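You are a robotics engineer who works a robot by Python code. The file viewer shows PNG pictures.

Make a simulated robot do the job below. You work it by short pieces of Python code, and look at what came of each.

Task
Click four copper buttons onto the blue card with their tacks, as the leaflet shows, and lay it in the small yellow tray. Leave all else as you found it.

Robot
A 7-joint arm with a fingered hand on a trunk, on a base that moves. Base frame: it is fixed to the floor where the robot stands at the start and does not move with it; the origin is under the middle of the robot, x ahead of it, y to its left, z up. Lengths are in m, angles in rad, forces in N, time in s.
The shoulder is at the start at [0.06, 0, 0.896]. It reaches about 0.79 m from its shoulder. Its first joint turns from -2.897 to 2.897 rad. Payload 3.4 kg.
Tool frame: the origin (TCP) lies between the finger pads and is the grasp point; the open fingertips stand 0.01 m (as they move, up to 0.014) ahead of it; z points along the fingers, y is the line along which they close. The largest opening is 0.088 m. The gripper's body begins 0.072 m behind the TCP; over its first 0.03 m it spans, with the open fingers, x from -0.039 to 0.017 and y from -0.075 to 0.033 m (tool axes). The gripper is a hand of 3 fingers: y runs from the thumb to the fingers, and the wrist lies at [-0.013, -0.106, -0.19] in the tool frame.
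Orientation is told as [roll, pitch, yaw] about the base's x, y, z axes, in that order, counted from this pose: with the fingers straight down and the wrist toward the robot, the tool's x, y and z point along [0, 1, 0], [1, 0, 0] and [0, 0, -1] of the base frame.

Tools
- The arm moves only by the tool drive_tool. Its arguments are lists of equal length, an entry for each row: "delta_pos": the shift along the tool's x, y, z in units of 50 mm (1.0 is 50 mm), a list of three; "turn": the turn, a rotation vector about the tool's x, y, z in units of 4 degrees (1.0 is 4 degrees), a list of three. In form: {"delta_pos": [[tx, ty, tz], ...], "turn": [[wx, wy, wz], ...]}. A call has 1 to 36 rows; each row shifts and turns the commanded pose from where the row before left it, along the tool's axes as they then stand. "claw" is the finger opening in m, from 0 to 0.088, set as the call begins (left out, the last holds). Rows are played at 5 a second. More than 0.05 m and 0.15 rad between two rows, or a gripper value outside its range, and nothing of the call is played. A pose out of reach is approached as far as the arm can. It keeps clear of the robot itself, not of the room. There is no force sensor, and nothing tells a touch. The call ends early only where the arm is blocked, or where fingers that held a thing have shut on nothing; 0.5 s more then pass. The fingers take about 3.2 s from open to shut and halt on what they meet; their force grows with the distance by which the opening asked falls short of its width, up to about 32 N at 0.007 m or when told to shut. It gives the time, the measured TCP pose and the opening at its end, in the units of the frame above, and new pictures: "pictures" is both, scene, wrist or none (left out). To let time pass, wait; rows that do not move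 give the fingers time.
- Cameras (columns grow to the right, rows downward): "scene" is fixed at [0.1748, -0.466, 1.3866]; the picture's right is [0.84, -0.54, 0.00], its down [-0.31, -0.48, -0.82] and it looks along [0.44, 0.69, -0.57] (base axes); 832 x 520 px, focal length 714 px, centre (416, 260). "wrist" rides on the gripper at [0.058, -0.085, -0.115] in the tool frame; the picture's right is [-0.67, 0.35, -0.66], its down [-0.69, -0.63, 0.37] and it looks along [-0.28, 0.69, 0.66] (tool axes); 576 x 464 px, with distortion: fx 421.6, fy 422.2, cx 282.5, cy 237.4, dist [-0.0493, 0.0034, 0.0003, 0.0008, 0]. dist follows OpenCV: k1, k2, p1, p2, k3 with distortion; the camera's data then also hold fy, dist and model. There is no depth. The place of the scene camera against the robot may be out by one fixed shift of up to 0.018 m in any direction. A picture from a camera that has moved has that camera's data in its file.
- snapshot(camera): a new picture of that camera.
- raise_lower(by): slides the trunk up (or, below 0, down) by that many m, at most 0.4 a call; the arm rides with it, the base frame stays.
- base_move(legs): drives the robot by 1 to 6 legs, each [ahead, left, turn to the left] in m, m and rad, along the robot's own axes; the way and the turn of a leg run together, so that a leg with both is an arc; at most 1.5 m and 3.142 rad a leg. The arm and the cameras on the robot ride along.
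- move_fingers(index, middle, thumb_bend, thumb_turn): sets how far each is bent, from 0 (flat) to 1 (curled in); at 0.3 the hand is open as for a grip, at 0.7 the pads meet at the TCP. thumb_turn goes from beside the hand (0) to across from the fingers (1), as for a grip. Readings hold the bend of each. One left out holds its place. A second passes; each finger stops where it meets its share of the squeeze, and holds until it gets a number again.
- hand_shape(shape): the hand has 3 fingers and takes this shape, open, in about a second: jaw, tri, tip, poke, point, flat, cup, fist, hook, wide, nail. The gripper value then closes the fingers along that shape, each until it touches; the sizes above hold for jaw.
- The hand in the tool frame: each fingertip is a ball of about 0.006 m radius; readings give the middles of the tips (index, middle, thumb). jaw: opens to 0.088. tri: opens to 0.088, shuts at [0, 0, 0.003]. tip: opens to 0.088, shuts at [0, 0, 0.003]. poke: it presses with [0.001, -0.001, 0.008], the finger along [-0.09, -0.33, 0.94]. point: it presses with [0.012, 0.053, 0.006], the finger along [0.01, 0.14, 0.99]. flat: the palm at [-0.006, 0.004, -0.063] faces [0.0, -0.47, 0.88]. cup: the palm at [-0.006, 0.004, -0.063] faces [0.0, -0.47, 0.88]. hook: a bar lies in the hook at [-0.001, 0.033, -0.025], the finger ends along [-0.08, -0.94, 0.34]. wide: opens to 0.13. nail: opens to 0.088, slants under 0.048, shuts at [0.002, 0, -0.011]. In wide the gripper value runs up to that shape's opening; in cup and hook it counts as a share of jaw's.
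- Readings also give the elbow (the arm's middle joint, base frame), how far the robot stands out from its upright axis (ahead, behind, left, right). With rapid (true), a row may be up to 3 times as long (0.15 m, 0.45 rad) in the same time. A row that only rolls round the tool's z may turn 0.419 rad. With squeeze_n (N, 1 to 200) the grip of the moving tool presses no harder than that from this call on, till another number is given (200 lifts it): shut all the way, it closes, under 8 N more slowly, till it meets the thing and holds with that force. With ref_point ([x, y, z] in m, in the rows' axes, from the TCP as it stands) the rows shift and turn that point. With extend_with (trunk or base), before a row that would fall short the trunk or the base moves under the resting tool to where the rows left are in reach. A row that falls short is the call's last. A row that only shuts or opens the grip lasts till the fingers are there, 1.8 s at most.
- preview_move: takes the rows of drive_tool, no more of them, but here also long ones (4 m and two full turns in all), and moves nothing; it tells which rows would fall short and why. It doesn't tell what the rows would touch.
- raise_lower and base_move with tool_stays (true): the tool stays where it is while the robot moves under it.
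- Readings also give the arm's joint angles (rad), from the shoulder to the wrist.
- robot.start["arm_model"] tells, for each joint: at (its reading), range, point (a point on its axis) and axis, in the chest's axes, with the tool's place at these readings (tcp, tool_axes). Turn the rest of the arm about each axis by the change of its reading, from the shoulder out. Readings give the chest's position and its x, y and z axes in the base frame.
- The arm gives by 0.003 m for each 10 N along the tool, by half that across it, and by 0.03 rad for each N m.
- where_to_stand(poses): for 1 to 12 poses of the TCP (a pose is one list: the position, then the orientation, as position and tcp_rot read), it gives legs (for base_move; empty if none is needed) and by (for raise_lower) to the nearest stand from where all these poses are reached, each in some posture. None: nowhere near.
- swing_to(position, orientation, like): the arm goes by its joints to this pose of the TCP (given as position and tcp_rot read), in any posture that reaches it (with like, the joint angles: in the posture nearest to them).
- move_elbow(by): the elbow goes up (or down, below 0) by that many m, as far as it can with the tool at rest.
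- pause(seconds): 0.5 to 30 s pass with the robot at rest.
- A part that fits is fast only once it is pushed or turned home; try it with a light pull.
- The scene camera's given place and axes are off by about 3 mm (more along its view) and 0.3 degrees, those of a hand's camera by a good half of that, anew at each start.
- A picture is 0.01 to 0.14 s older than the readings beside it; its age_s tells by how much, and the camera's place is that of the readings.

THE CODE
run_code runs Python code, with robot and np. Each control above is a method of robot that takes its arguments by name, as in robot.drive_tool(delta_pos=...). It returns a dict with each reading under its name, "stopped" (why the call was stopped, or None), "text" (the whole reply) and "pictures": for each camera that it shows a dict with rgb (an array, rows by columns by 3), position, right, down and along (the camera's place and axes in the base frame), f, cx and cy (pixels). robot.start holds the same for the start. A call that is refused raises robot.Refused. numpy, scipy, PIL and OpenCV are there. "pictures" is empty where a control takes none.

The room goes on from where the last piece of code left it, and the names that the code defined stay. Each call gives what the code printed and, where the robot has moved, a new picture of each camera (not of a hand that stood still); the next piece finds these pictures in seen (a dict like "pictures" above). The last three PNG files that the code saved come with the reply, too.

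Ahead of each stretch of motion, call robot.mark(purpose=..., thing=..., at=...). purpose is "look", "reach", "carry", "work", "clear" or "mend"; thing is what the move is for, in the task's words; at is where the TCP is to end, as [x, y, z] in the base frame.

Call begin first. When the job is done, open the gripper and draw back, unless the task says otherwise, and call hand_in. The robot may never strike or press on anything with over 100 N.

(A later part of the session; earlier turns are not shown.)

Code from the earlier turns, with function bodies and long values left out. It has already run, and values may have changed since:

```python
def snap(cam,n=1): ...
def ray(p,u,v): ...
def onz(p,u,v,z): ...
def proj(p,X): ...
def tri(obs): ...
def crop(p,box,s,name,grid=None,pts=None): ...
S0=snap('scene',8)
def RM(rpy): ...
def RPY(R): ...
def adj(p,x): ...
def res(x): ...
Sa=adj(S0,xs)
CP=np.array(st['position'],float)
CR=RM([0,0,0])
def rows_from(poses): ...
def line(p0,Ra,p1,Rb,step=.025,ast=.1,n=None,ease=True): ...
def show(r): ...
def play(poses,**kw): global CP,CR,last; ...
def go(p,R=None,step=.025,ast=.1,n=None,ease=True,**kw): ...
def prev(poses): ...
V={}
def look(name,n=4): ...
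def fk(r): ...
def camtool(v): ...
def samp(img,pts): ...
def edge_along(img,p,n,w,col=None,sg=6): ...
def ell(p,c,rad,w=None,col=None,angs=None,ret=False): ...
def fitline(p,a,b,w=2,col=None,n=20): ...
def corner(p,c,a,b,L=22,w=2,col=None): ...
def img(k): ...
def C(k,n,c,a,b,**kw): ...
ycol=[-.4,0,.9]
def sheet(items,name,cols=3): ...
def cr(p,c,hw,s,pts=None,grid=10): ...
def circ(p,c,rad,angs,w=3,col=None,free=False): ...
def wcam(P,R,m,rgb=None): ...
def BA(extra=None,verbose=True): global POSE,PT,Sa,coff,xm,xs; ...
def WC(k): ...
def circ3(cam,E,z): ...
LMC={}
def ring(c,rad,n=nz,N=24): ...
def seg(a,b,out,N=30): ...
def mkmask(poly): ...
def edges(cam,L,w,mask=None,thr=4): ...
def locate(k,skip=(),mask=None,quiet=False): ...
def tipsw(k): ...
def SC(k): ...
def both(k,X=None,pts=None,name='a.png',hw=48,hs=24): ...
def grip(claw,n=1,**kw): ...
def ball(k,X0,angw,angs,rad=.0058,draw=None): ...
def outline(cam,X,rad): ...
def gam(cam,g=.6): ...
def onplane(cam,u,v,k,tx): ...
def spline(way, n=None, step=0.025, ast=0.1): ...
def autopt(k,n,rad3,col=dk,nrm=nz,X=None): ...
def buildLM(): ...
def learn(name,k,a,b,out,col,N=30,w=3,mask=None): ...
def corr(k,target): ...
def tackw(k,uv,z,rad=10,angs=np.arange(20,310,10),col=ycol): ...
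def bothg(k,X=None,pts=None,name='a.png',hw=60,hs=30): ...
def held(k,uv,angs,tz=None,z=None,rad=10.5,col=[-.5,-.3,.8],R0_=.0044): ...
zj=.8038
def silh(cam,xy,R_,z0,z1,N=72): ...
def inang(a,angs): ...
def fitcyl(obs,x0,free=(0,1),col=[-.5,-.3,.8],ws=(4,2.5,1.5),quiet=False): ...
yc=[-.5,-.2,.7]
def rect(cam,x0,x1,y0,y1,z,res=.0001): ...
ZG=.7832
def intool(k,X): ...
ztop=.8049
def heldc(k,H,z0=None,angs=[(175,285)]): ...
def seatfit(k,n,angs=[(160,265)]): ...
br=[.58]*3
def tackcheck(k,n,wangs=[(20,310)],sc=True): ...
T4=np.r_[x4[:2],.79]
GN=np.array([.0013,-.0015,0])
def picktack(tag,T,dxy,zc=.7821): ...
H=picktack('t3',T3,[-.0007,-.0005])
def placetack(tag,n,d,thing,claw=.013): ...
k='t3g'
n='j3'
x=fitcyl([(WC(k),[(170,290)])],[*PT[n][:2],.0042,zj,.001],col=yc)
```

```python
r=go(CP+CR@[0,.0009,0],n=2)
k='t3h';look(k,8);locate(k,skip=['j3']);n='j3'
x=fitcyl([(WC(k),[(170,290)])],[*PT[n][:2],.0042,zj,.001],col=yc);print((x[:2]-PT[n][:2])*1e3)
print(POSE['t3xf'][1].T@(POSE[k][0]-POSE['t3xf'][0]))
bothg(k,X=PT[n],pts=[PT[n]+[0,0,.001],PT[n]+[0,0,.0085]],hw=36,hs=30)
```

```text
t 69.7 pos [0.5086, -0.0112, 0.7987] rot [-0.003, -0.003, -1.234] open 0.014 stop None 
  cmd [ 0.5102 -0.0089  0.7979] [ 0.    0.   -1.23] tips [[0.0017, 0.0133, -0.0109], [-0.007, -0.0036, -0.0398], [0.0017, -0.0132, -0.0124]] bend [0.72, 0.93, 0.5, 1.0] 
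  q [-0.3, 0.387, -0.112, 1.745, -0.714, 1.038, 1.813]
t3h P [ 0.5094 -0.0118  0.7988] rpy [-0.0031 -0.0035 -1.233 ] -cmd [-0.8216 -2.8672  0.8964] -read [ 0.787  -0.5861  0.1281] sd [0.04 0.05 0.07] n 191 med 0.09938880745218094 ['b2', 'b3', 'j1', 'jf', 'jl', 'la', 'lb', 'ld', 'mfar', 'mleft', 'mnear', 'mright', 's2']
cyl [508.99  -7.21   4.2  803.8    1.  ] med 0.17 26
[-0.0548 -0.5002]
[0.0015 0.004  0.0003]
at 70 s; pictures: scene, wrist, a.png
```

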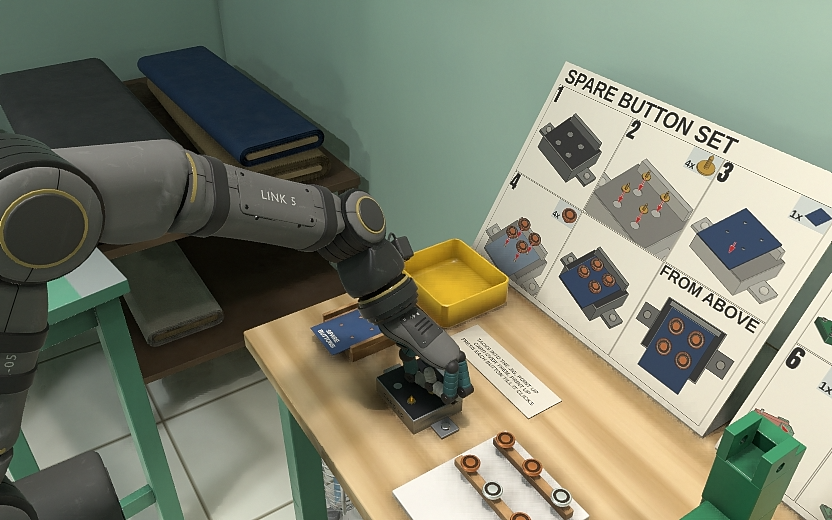

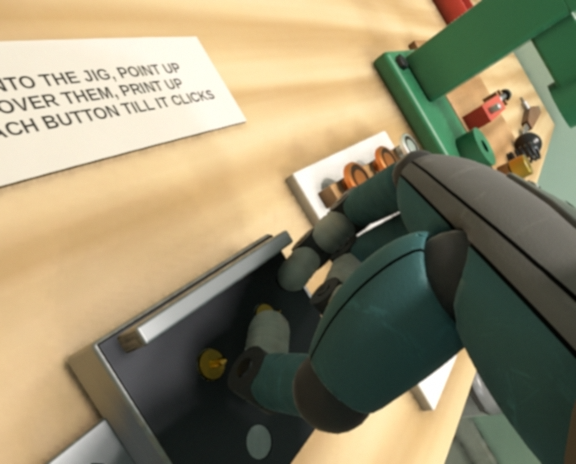

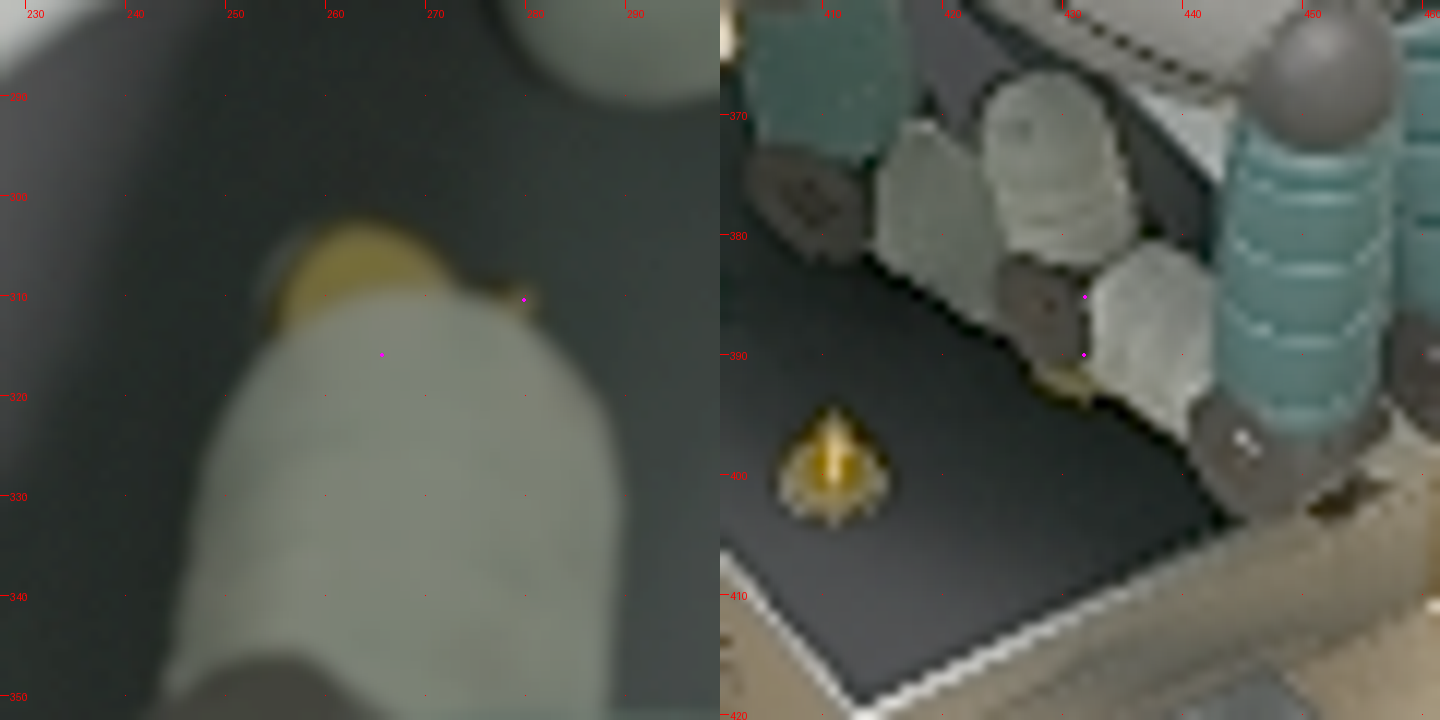

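```python
print('head',tri([(WC('t1e'),528,123),(WC('t2d'),533,65),(WC('t2g'),515,73)]),tri([(WC('t1e'),500,76),(WC('t2d'),512,28)]))
print('base',onz(WC('t3a'),344,176,.785),onz(WC('t2a'),367,152,.785),'anvil',tri([(WC('t3a'),388,78),(WC('t2a'),395,60),(WC('t2d'),457,93)]))
print('tack4',tri([(WC('t1t'),*proj(WC('t1t'),T4)),(WC('t1q'),*proj(WC('t1q'),T4))]))
R4=RM([0,0,-.25]);prev([(CP+[0,0,.02],CR),(np.array([.45,-.1,.82]),RM([0,0,-.7])),(np.array([.437,-.207,.79]),R4)])
```

```text
head (array([ 0.4784, -0.3259,  0.8805]), [0.0006158190711072092, 0.0008491266970992489, 0.0006027532714274448]) (array([ 0.5159, -0.3254,  0.8802]), [0.0001892024682249372, 0.00018920246822495758])
base [ 0.4589 -0.2779  0.785 ] [ 0.4595 -0.2792  0.785 ] anvil (array([ 0.4956, -0.316 ,  0.8187]), [0.0012767200190488097, 0.0008736852403213852, 0.0015040797313367843])
tack4 (array([ 0.4354, -0.2087,  0.79  ]), [3.89434642436707e-11, 3.894344703832647e-11])
every row is in reach
fingertips at the last pose, as now bent (base frame): [[0.449, -0.212, 0.801], [0.432, -0.216, 0.83], [0.424, -0.205, 0.802]]
at 70 s; pictures: scene, wrist
```

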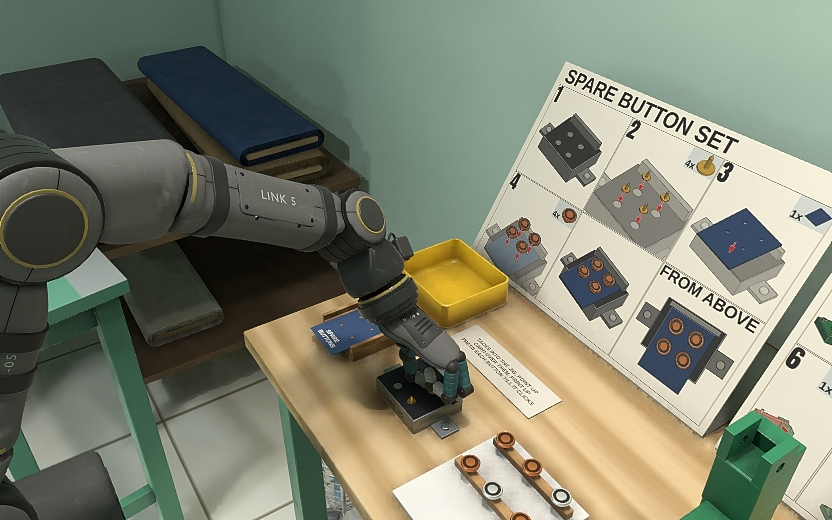

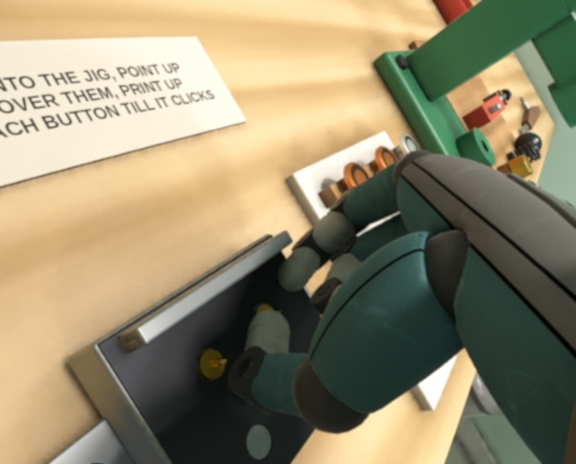

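```python
LMC.pop('j3')
tg=np.r_[T4[:2],ZG]-R4@GN
robot.mark(purpose='reach',thing='fourth tack',at=tg.tolist())
c=tg-np.array([-.001,-.003,.001])
r=play(spline([(CP+CR@[-.001,-.002,-.005],CR,1.5),(CP+CR@[-.001,-.003,-.02],CR,1.5),(np.r_[c[:2]+[.003,.012],.816],RM([0,0,-.3])),(c+[0,0,.008],R4,3)]),claw=.017)
k='t4a';look(k);locate(k)
x=fitcyl([(WC(k),[(140,300)])],[*T4[:2],.0042,.7898,.0007],col=ycol,ws=(5,3,2));T4=np.r_[x[:2],.79];print('tack in tool',intool(k,T4))
crop(WC(k),(180,220,360,400),6,'a.png',pts=proj(WC(k),ring(T4,.0042)[0]))
```

```text
t 74.1 pos [0.4382, -0.2117, 0.79] rot [0.003, 0.001, -0.252] open 0.018 stop None 
  cmd [ 0.4375 -0.2073  0.7902] [ 0.    0.   -0.25] tips [[0.0023, 0.0152, -0.0097], [-0.007, -0.0036, -0.0398], [0.0014, -0.015, -0.0116]] bend [0.72, 0.93, 0.5, 1.0] 
  q [0.422, 0.155, -0.216, 2.1, 0.763, 0.375, -1.019]
t4a P [ 0.4376 -0.2111  0.7896] rpy [-0.0019 -0.0016 -0.2543] -cmd [ 0.1555 -3.7622 -0.6414] -read [-0.5605  0.6122 -0.4414] sd [0.09 0.08 0.16] n 152 med 0.2754382012920478 ['b1', 'b3', 'b4', 'mnear', 'mright', 's1', 's2']
cyl [ 435.02 -209.02    4.2   789.8     0.7 ] med 0.06 33
tack in tool [ 1.3434 -3.0592 -0.4489]
at 74 s; pictures: scene, wrist, a.png
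```

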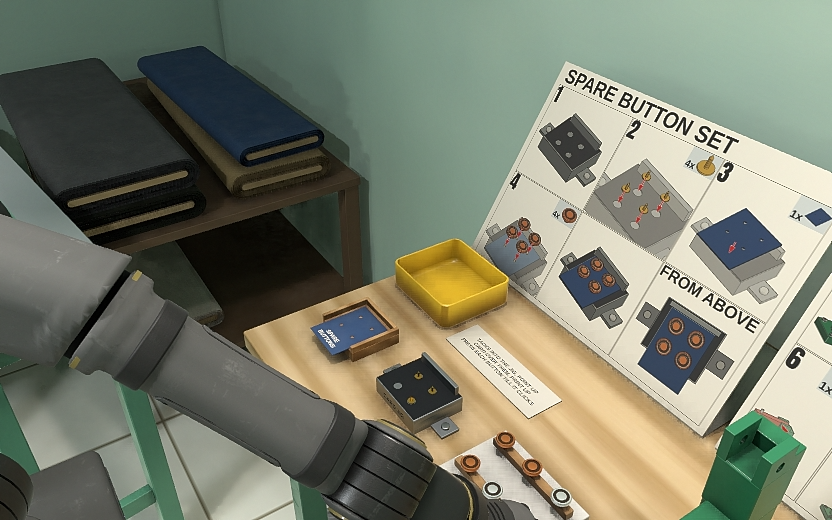

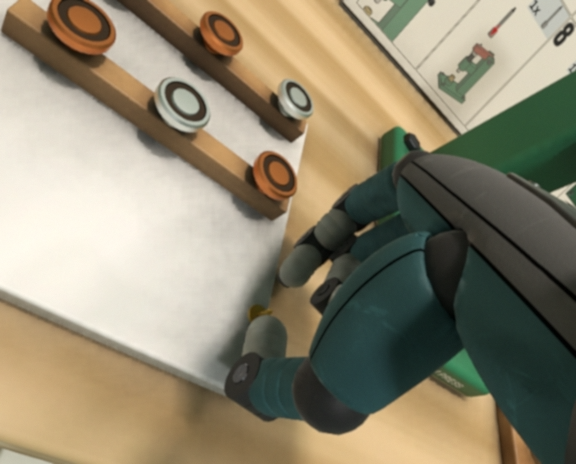

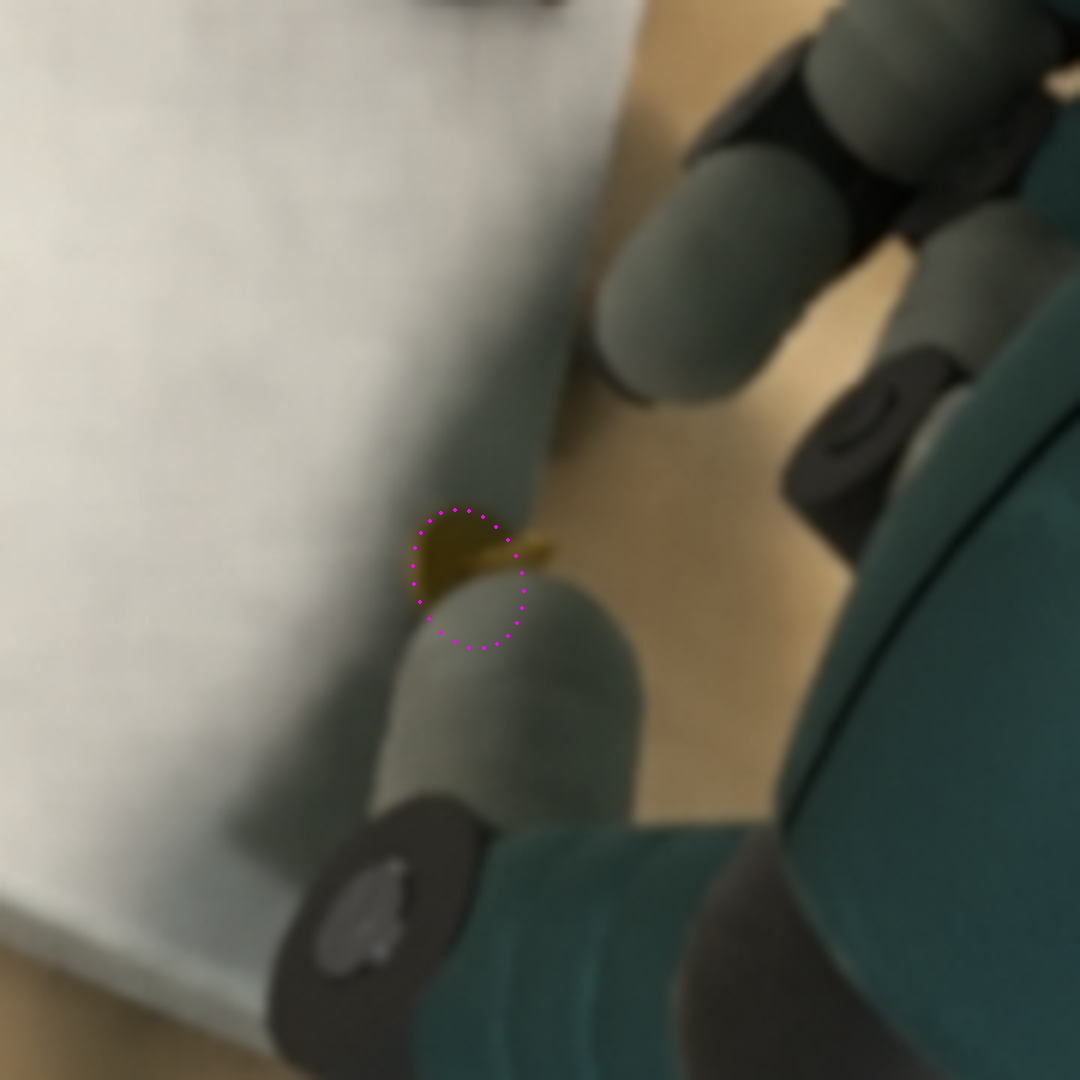

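```python
for n in('j2','j3','j4'): tackcheck('t4a',n,None)
H=picktack('t4',T4,[-.0002,-.0014],zc=.7823)
crop(SC('t4a'),(385,360,445,415),14,'b.png',pts=proj(Sa,[PT[n]+[0,0,.0085] for n in('j2','j3','j4')]))
```

```text
j2 scene [0.04 0.01]
j3 scene [-0.   -0.04]
j4 scene [0.37 0.43]
t 75.1 pos [0.4372, -0.2104, 0.7828] rot [0.003, -0.001, -0.254] open 0.0179 stop None 
  cmd [ 0.4361 -0.2072  0.7823] [ 0.    0.   -0.25] tips [[0.0015, 0.0149, -0.0107], [-0.007, -0.0036, -0.0398], [0.0014, -0.015, -0.0116]] bend [0.72, 0.93, 0.5, 1.0] 
  q [0.435, 0.166, -0.202, 2.108, 0.803, 0.36, -1.061]
t4b P [ 0.4371 -0.2107  0.7838] rpy [-0.0009 -0.0037 -0.255 ] -cmd [ 1.0465 -3.5559  1.4627] -read [-0.0754 -0.329   0.9627] sd [0.1  0.08 0.16] n 139 med 0.26746789294764106 ['b1', 'b3', 'b4', 'mnear', 'mright', 's1', 's2']
tack in tool [ 1.0861 -2.336  -6.2468]
t 76.8 pos [0.4368, -0.2107, 0.7827] rot [0.003, -0.001, -0.254] open 0.0034 stop None 
  cmd [ 0.4361 -0.2072  0.7823] [ 0.    0.   -0.25] tips [[0.0043, 0.0062, -0.0098], [-0.0067, -0.0027, -0.0435], [0.0014, -0.0105, -0.0112]] bend [0.75, 0.96, 0.5, 1.0] 
  q [0.436, 0.166, -0.204, 2.108, 0.803, 0.36, -1.059]
t4c P [ 0.4367 -0.211   0.7836] rpy [-0.0016 -0.0035 -0.2556] -cmd [ 0.6219 -3.7997  1.2907] -read [-0.1    -0.2728  0.8907] sd [0.1  0.08 0.15] n 139 med 0.26479442478573234 ['b1', 'b3', 'b4', 'mfar', 'mnear', 'mright', 's1', 's2']
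cyl [ 434.93 -208.54    4.3   789.3     1.  ] med 0.09 22
H [ 0.0019 -0.0023 -0.0057]
at 77 s; pictures: scene, wrist, a.png, b.png
```

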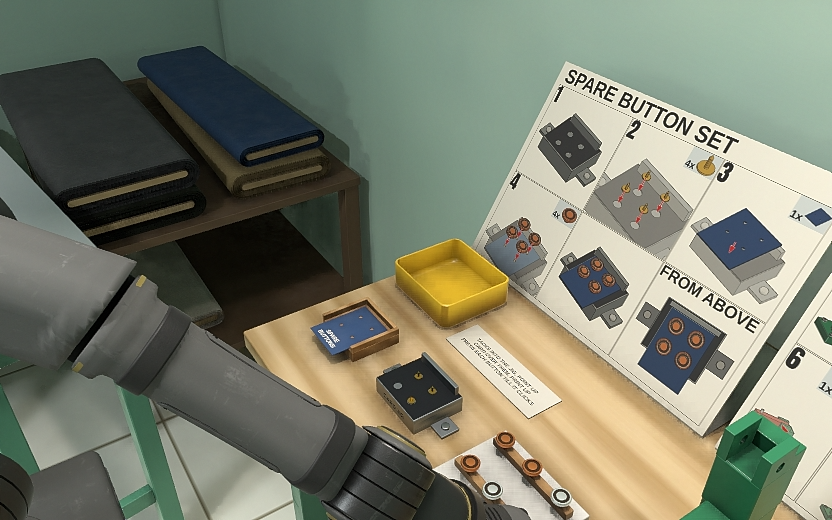

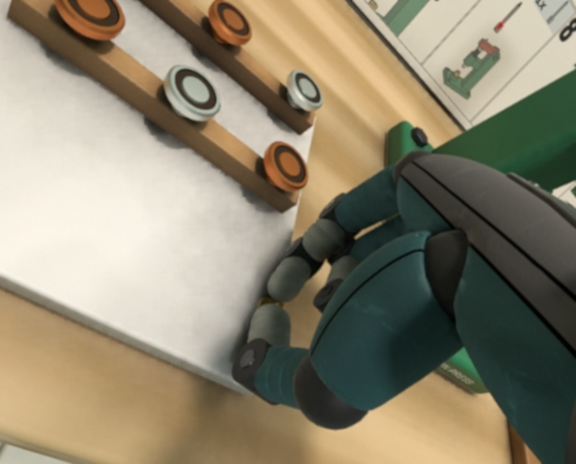

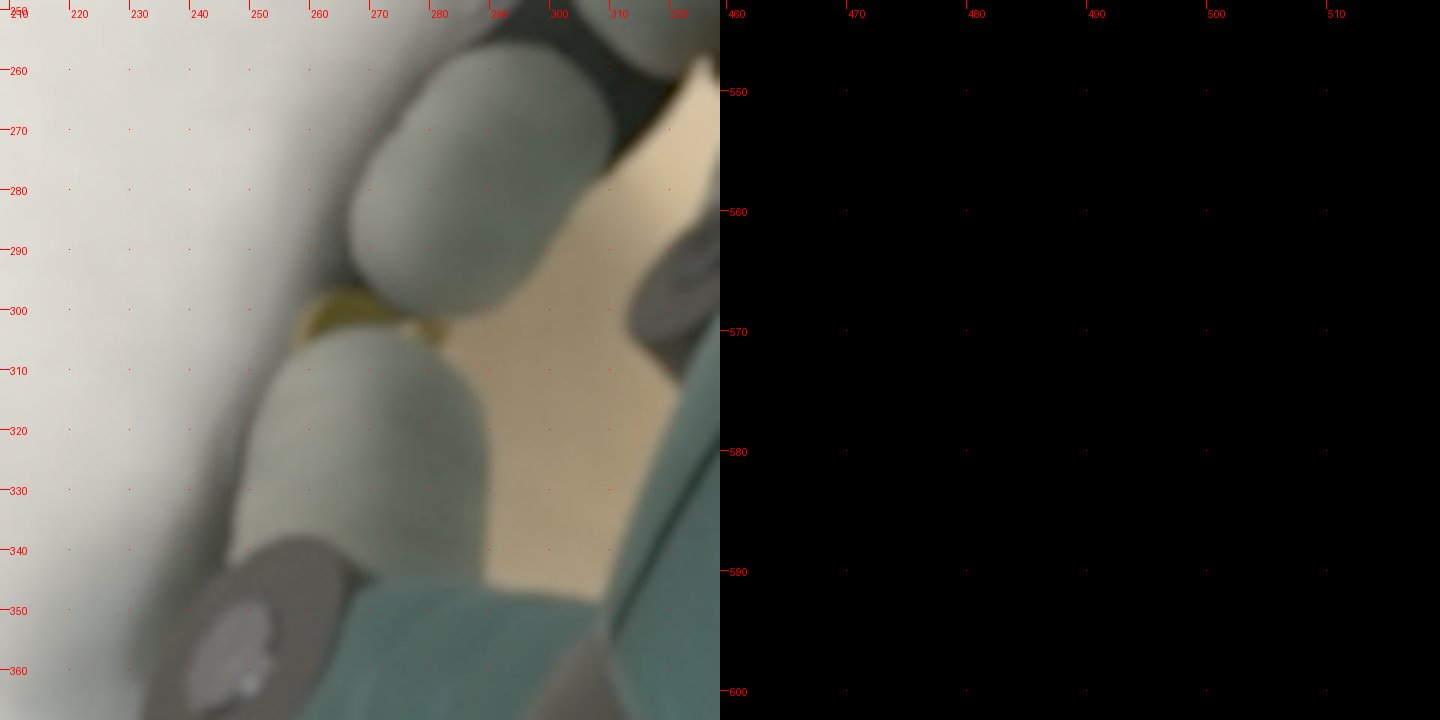

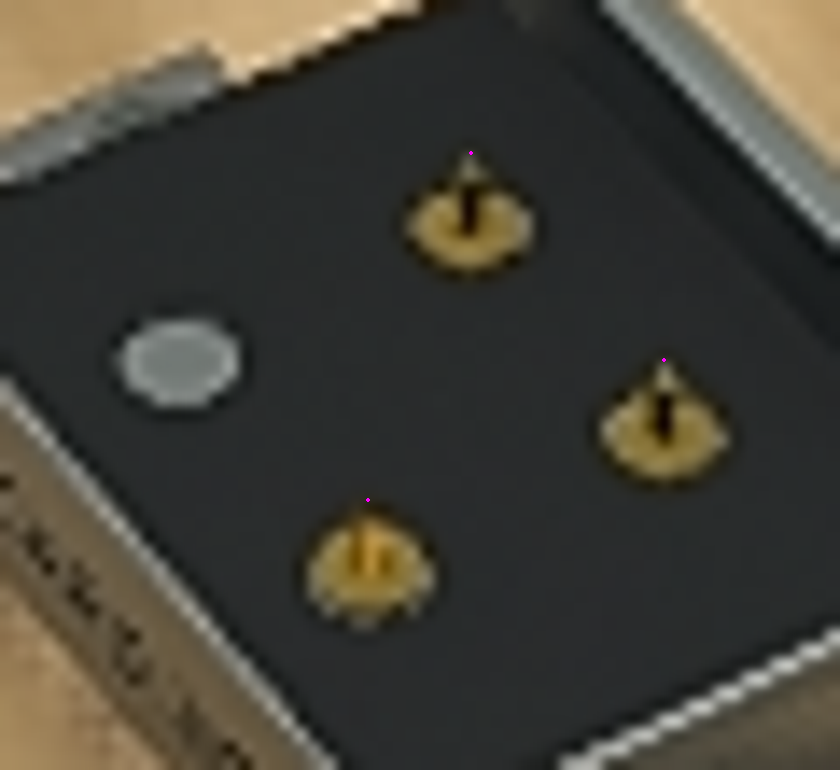

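```python
Rp=RM([0,0,-.6]);OFF=np.array([-.0008,-.0032,.0007])
tg=np.r_[PT['j1'][:2],ztop+.002]-Rp@H
robot.mark(purpose='carry',thing='fourth tack',at=(tg-[0,0,.002]).tolist())
c=tg-OFF
r=play(spline([(CP+[0,0,.008],CR,2.5),(CP+[0.0,0.004,.034],CR,2),(np.r_[c[:2]+[-.002,-.006],.821],Rp),(c+[0,0,.013],Rp,1.2),(c,Rp,3)]))
k='t4d';look(k);locate(k,skip=['j1'])
X=heldc(k,H);print('err',(X-np.r_[PT['j1'][:2],ztop])*1e3);seatfit(k,'j1')
bothg(k,pts=ring(X,.0043)[0],hw=90,hs=40)
```

```text
t 81.6 pos [0.4821, 0.0174, 0.7999] rot [0.0, 0.003, -0.597] open 0.0029 stop None 
  cmd [0.4827 0.0215 0.8005] [ 0.   0.  -0.6] tips [[0.0026, 0.0053, -0.01], [-0.007, -0.0029, -0.0444], [0.0014, -0.0105, -0.0112]] bend [0.75, 0.97, 0.5, 1.0] 
  q [-0.045, 0.124, 0.161, 2.096, -0.867, 0.625, 1.443]
t4d P [0.4822 0.0176 0.8   ] rpy [-0.0005  0.0014 -0.5952] -cmd [-0.4784 -3.984  -0.4773] -read [0.1003 0.1545 0.1021] sd [0.2  0.12 0.17] n 123 med 0.09867739801501604 ['f3', 'jl', 'la', 'lb', 'lc', 'ld', 'mleft', 'mright']
cyl [481.04  20.11   4.3  805.72   1.  ] med 0.13 23
in tool [ 1.4593 -2.3979 -5.7202]
err [-0.0015 -1.1052  0.8249]
seat resid [ 0.267  -0.3268]
at 82 s; pictures: scene, wrist, a.png
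```

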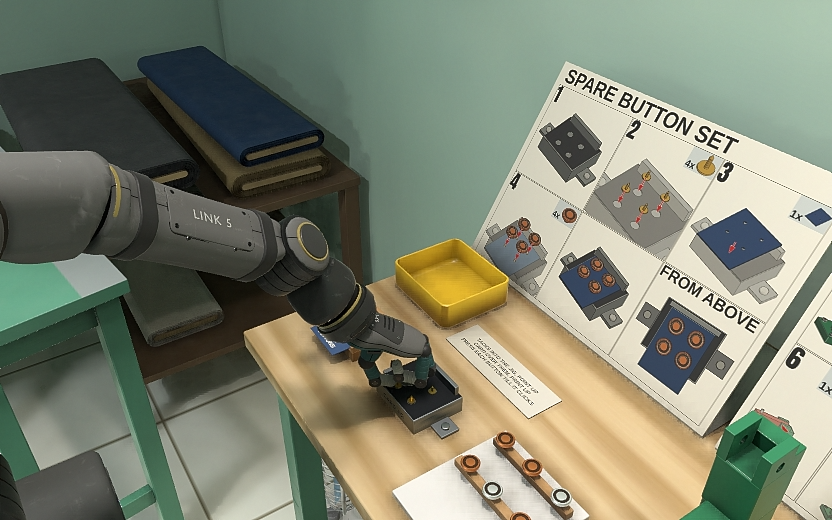

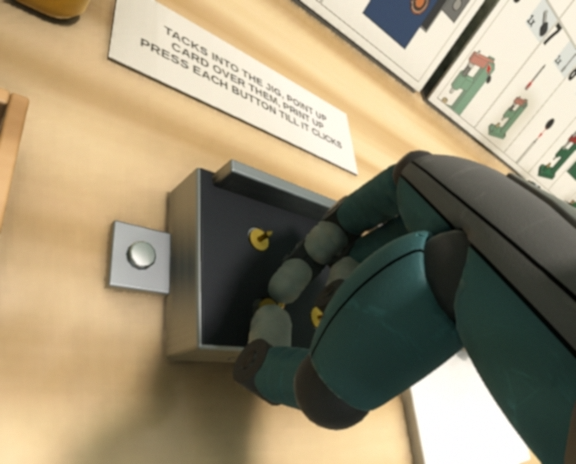

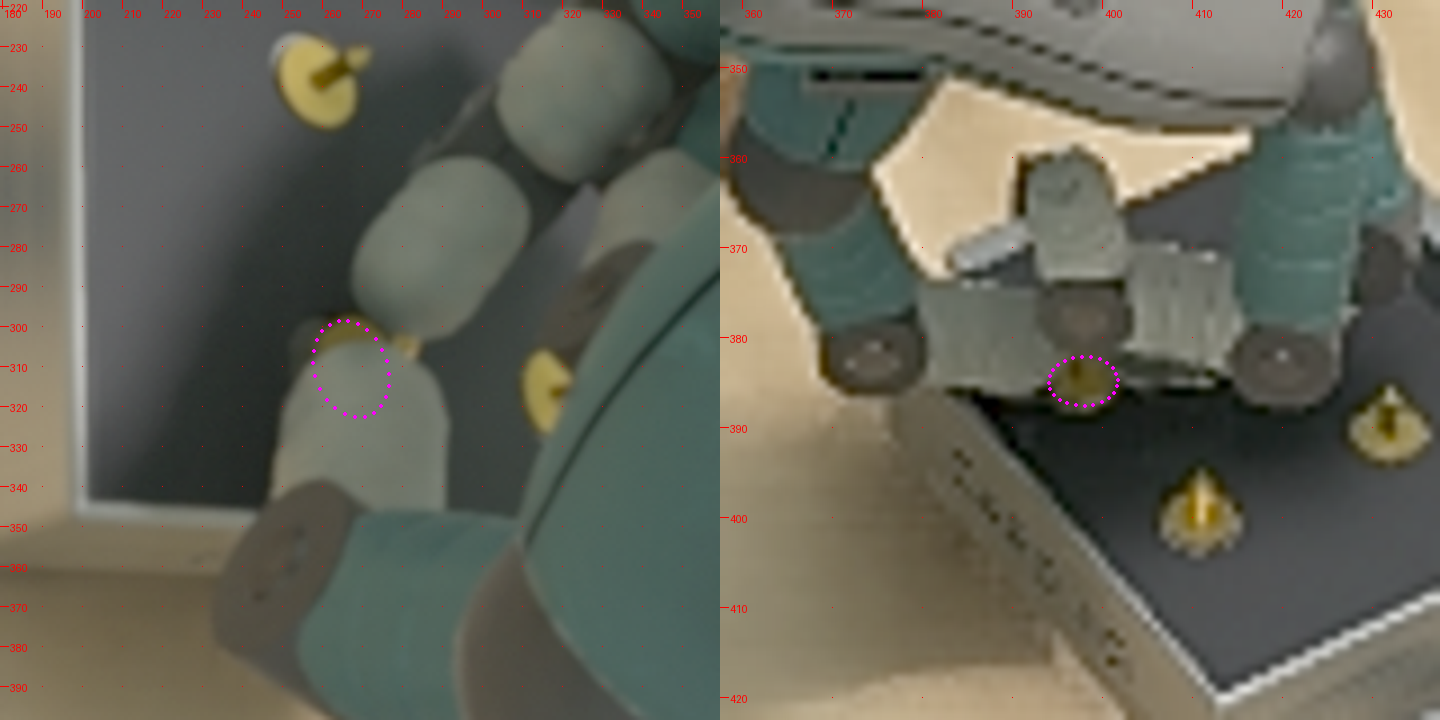

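```python
learn('jf2','t1t',(.4676,.045,ztop),(.4676,.02,ztop),[-1,0,0],br,N=14)
placetack('t4','j1',[.0004,.0008,-.0021],'fourth tack')
```

```text
jf2 [0.4678 0.045  0.8049] [0.4678 0.02   0.8049] 80 0.020286095696983936
t 82.5 pos [0.4821, 0.019, 0.799] rot [0.002, 0.001, -0.597] open 0.003 stop None 
  cmd [0.4831 0.0223 0.7984] [ 0.   0.  -0.6] tips [[0.0026, 0.0053, -0.01], [-0.007, -0.0029, -0.0444], [0.0014, -0.0105, -0.0112]] bend [0.75, 0.97, 0.5, 1.0] 
  q [-0.049, 0.127, 0.162, 2.098, -0.876, 0.625, 1.457]
t4e P [0.4816 0.0189 0.799 ] rpy [ 0.0005 -0.0004 -0.5952] -cmd [-1.5123 -3.4167  0.6224] -read [-0.5335 -0.0782  0.0018] sd [0.15 0.12 0.16] n 124 med 0.1236592069622538 ['f3', 'jf2', 'jl', 'la', 'lb', 'lc', 'ld', 'mleft', 'mright']
cyl [480.38  21.5    4.3  804.72   1.  ] med 0.24 23
in tool [ 1.4728 -2.4237 -5.7208]
err [-0.6608  0.2888 -0.1776]
at 83 s; pictures: scene, wrist, a.png
```

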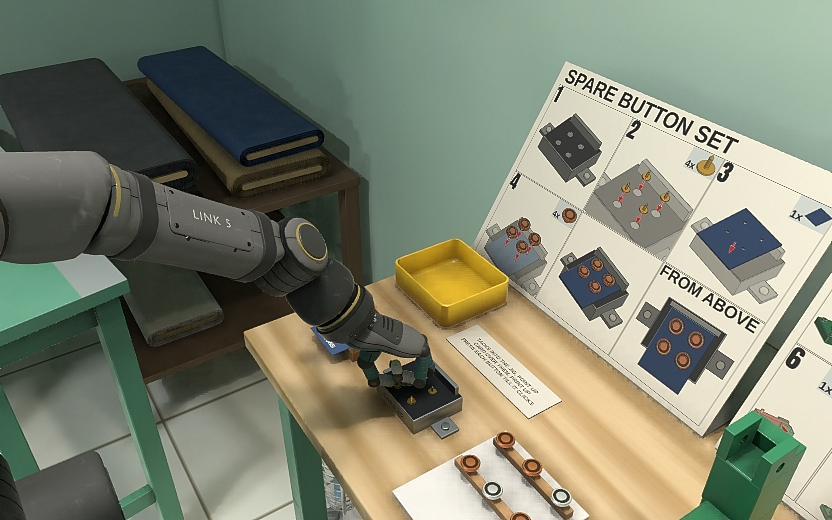

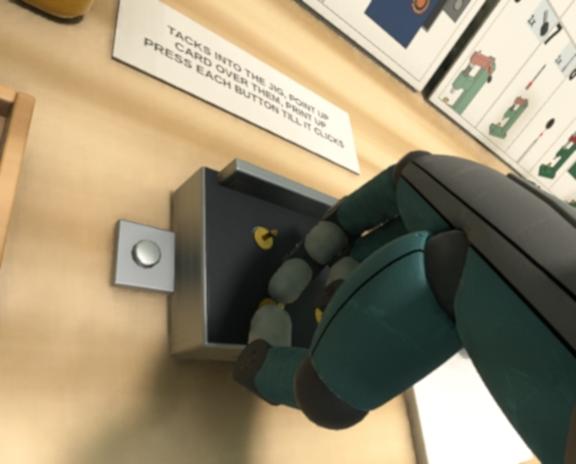

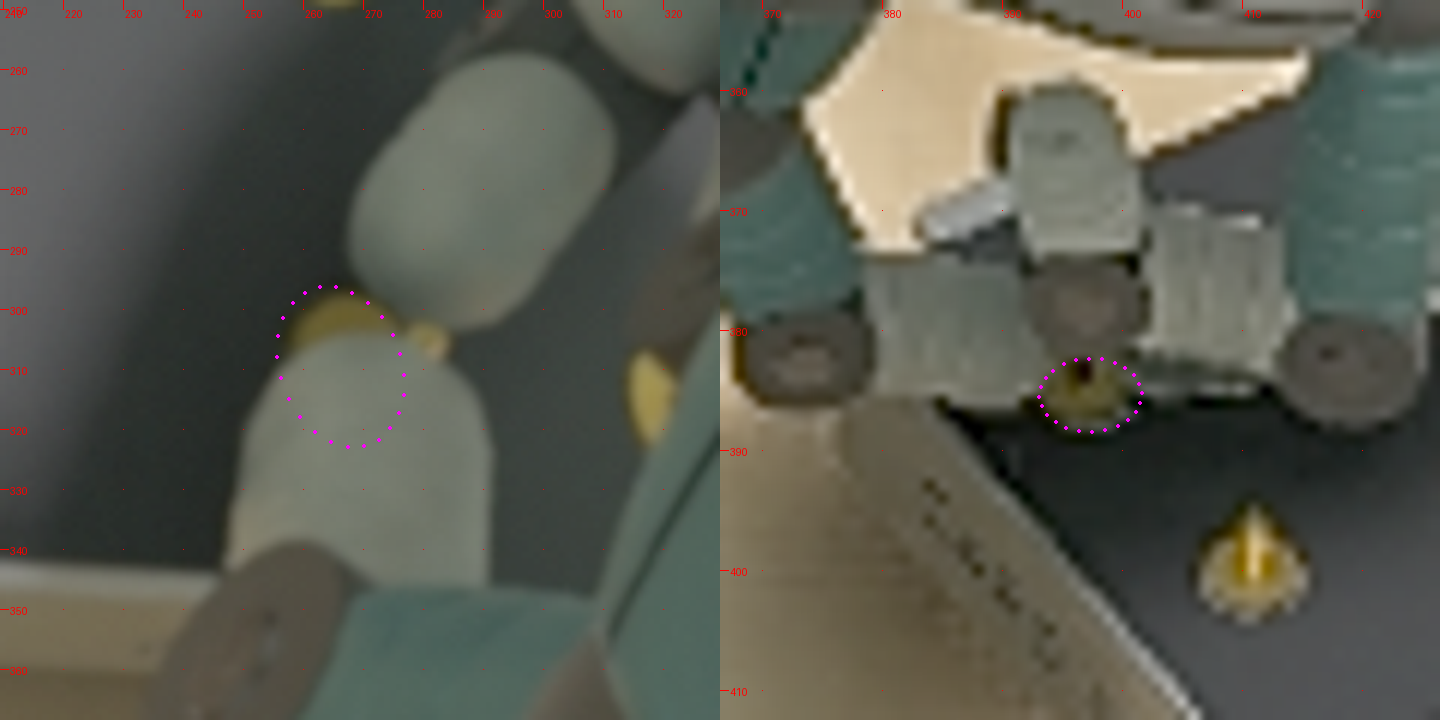

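```python
placetack('t4x','j1',[.0012,-.0007,0],'fourth tack')
```

```text
t 83.4 pos [0.4822, 0.0177, 0.7978] rot [0.0, 0.003, -0.597] open 0.0029 stop None 
  cmd [0.4843 0.0216 0.7984] [ 0.   0.  -0.6] tips [[0.0026, 0.0053, -0.01], [-0.007, -0.0029, -0.0444], [0.0014, -0.0105, -0.0112]] bend [0.75, 0.97, 0.5, 1.0] 
  q [-0.045, 0.127, 0.161, 2.096, -0.873, 0.623, 1.447]
t4xe P [0.4822 0.0177 0.7991] rpy [ 0.      0.0009 -0.5949] -cmd [-2.0871 -3.9488  0.7462] -read [-0.0083 -0.0102  1.3257] sd [0.15 0.12 0.16] n 125 med 0.12817922562905404 ['f3', 'jf2', 'jl', 'la', 'lb', 'lc', 'ld', 'mleft', 'mright']
cyl [480.94  20.19   4.3  804.85   1.  ] med 0.2 22
in tool [ 1.3704 -2.4423 -5.7204]
err [-0.1018 -1.0197 -0.0517]
at 83 s; pictures: scene, wrist, a.png
```

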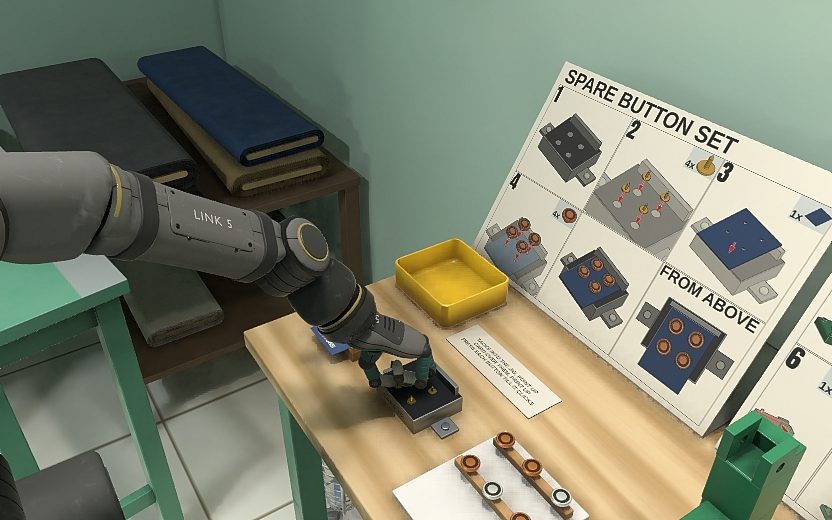

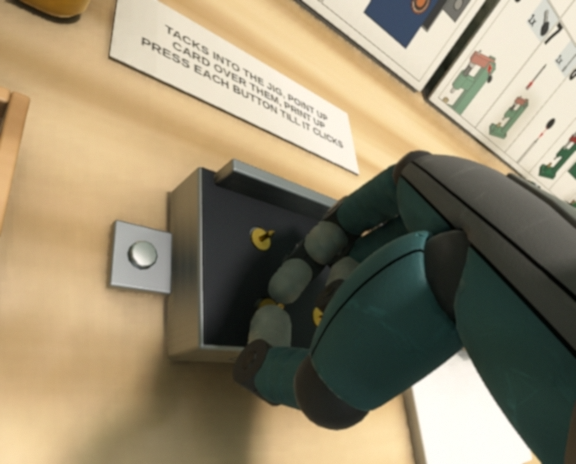

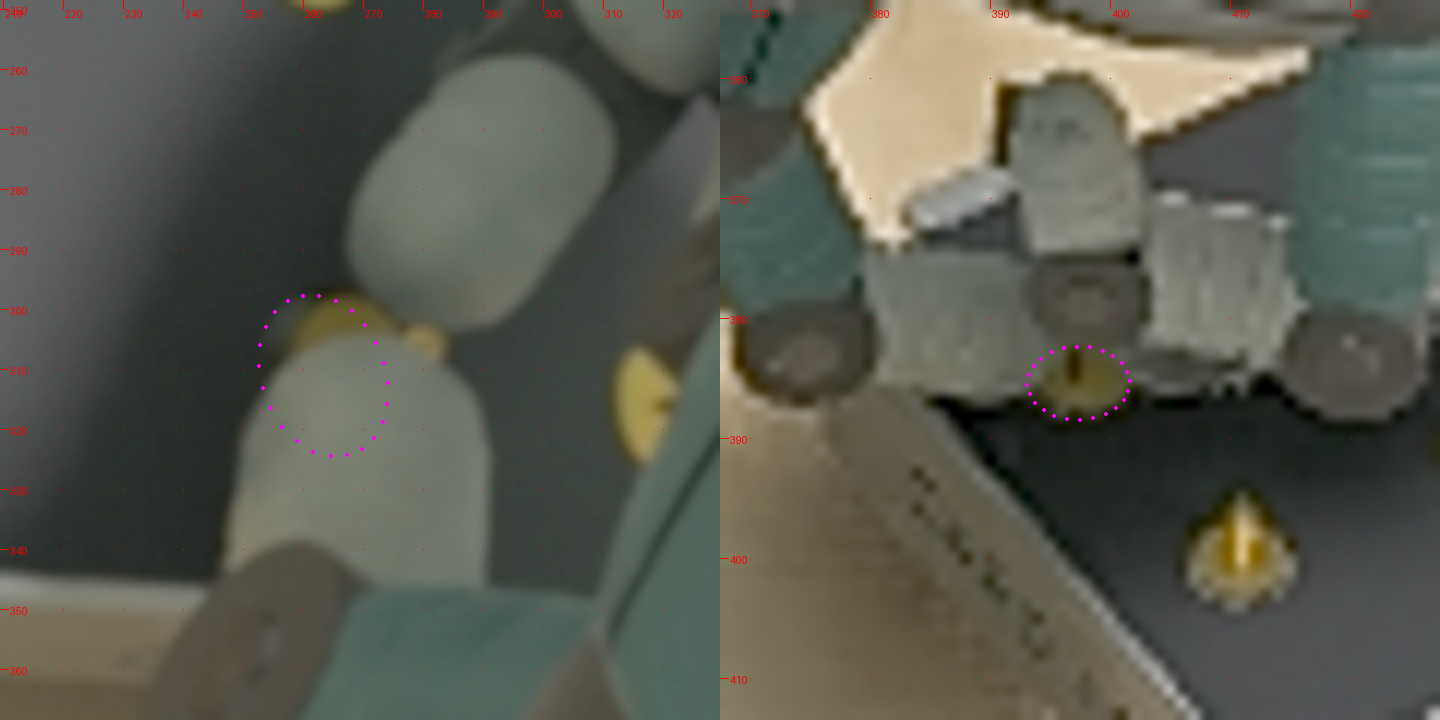

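```python
placetack('t4y','j1',[.0005,.0005,0],'fourth tack')
```

```text
t 84.2 pos [0.4824, 0.0173, 0.7992] rot [0.0, 0.001, -0.597] open 0.0029 stop None 
  cmd [0.4848 0.0221 0.7984] [ 0.   0.  -0.6] tips [[0.0026, 0.0053, -0.01], [-0.007, -0.0029, -0.0444], [0.0014, -0.0105, -0.0112]] bend [0.75, 0.97, 0.5, 1.0] 
  q [-0.047, 0.131, 0.161, 2.093, -0.874, 0.625, 1.45]
t4ye P [0.4829 0.018  0.7991] rpy [ 0.0001  0.0002 -0.5956] -cmd [-1.8926 -4.1493  0.6784] -read [ 0.4862  0.6892 -0.1422] sd [0.14 0.11 0.16] n 125 med 0.12657415443726638 ['f3', 'jf2', 'jl', 'la', 'lb', 'lc', 'ld', 'mleft', 'mright']
cyl [481.59  20.68   4.3  804.78   1.  ] med 0.17 23
in tool [ 1.4951 -2.5854 -5.7205]
err [ 0.5424 -0.5341 -0.1211]
at 84 s; pictures: scene, wrist, a.png
```

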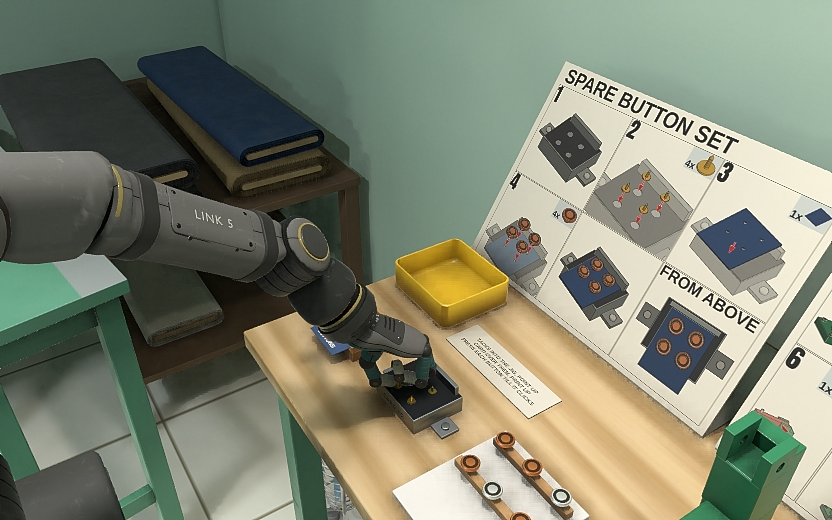

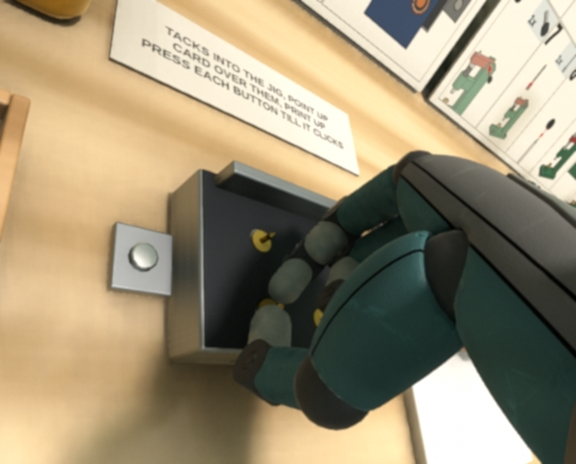

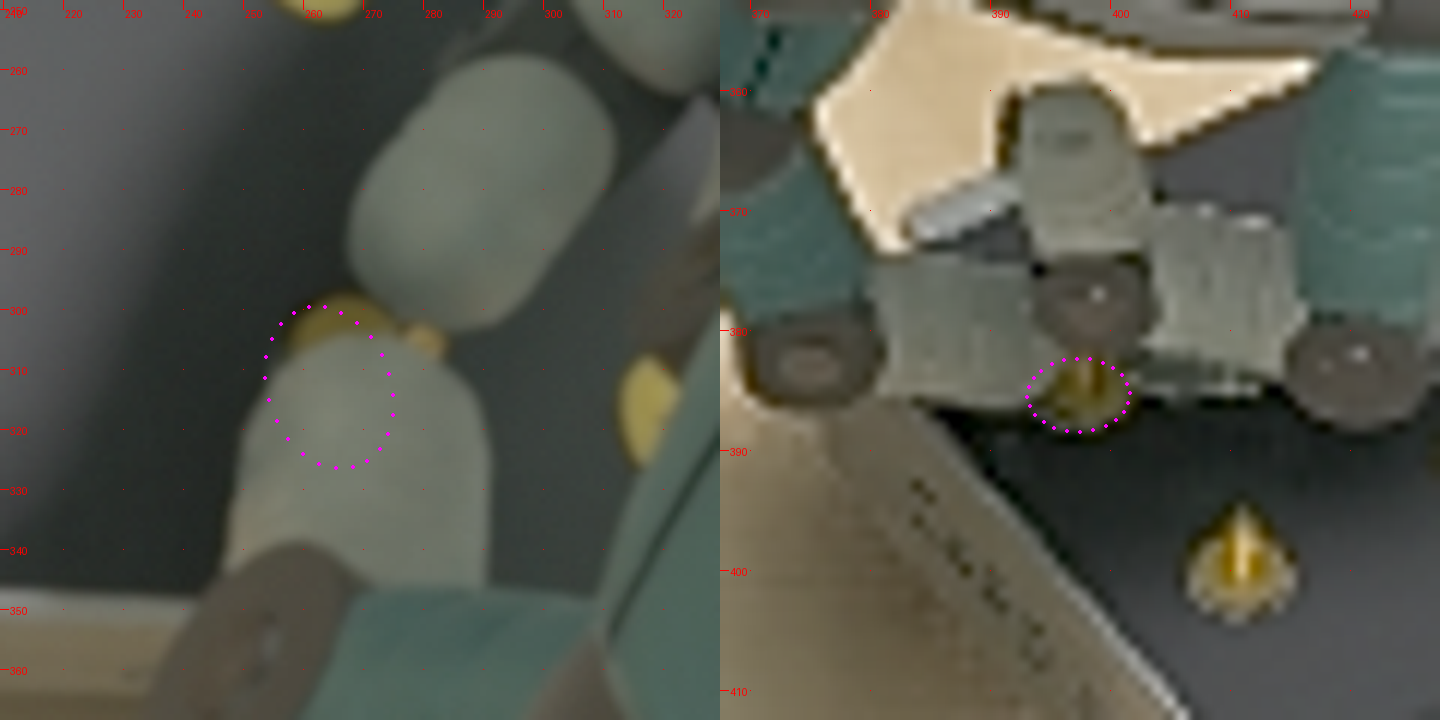

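```python
n='j1'
robot.mark(purpose='clear',thing='fourth tack',at=(POSE['t4ye'][0]+[0,0,.02]).tolist())
r=grip(.013)
k='t4f';look(k,8);locate(k,skip=[n])
x=fitcyl([(WC(k),[(150,300)])],[*PT[n][:2],.0042,zj,.001],col=yc);print((x[:2]-PT[n][:2])*1e3)
bothg(k,X=PT[n],pts=[PT[n]+[0,0,.001],PT[n]+[0,0,.0085]],hw=36,hs=30,name='a.png')
crop(S0,(300,285,410,370),12,'b.png',grid=10)
crop(V['card0']['w'],(20,200,250,440),5.5,'c.png',grid=10)
```

```text
t 85.8 pos [0.484, 0.0194, 0.7967] rot [0.0, 0.003, -0.597] open 0.0146 stop None 
  cmd [0.4848 0.0221 0.7984] [ 0.   0.  -0.6] tips [[0.0018, 0.0113, -0.0107], [-0.0074, -0.0028, -0.0416], [0.0021, -0.015, -0.0124]] bend [0.74, 0.95, 0.5, 1.0] 
  q [-0.047, 0.134, 0.161, 2.093, -0.876, 0.623, 1.452]
t4f P [0.4834 0.0183 0.798 ] rpy [-0.0003  0.0013 -0.595 ] -cmd [-1.4102 -3.811  -0.3711] -read [-0.6314 -1.0724  1.3084] sd [0.17 0.12 0.17] n 123 med 0.10812921492617066 ['f3', 'jf2', 'jl', 'la', 'lb', 'lc', 'ld', 'mleft', 'mright']
cyl [482.67  20.04   4.2  803.8    1.  ] med 0.13 30
[ 1.6283 -1.1702]
at 86 s; pictures: scene, wrist, a.png, b.png, c.png
```

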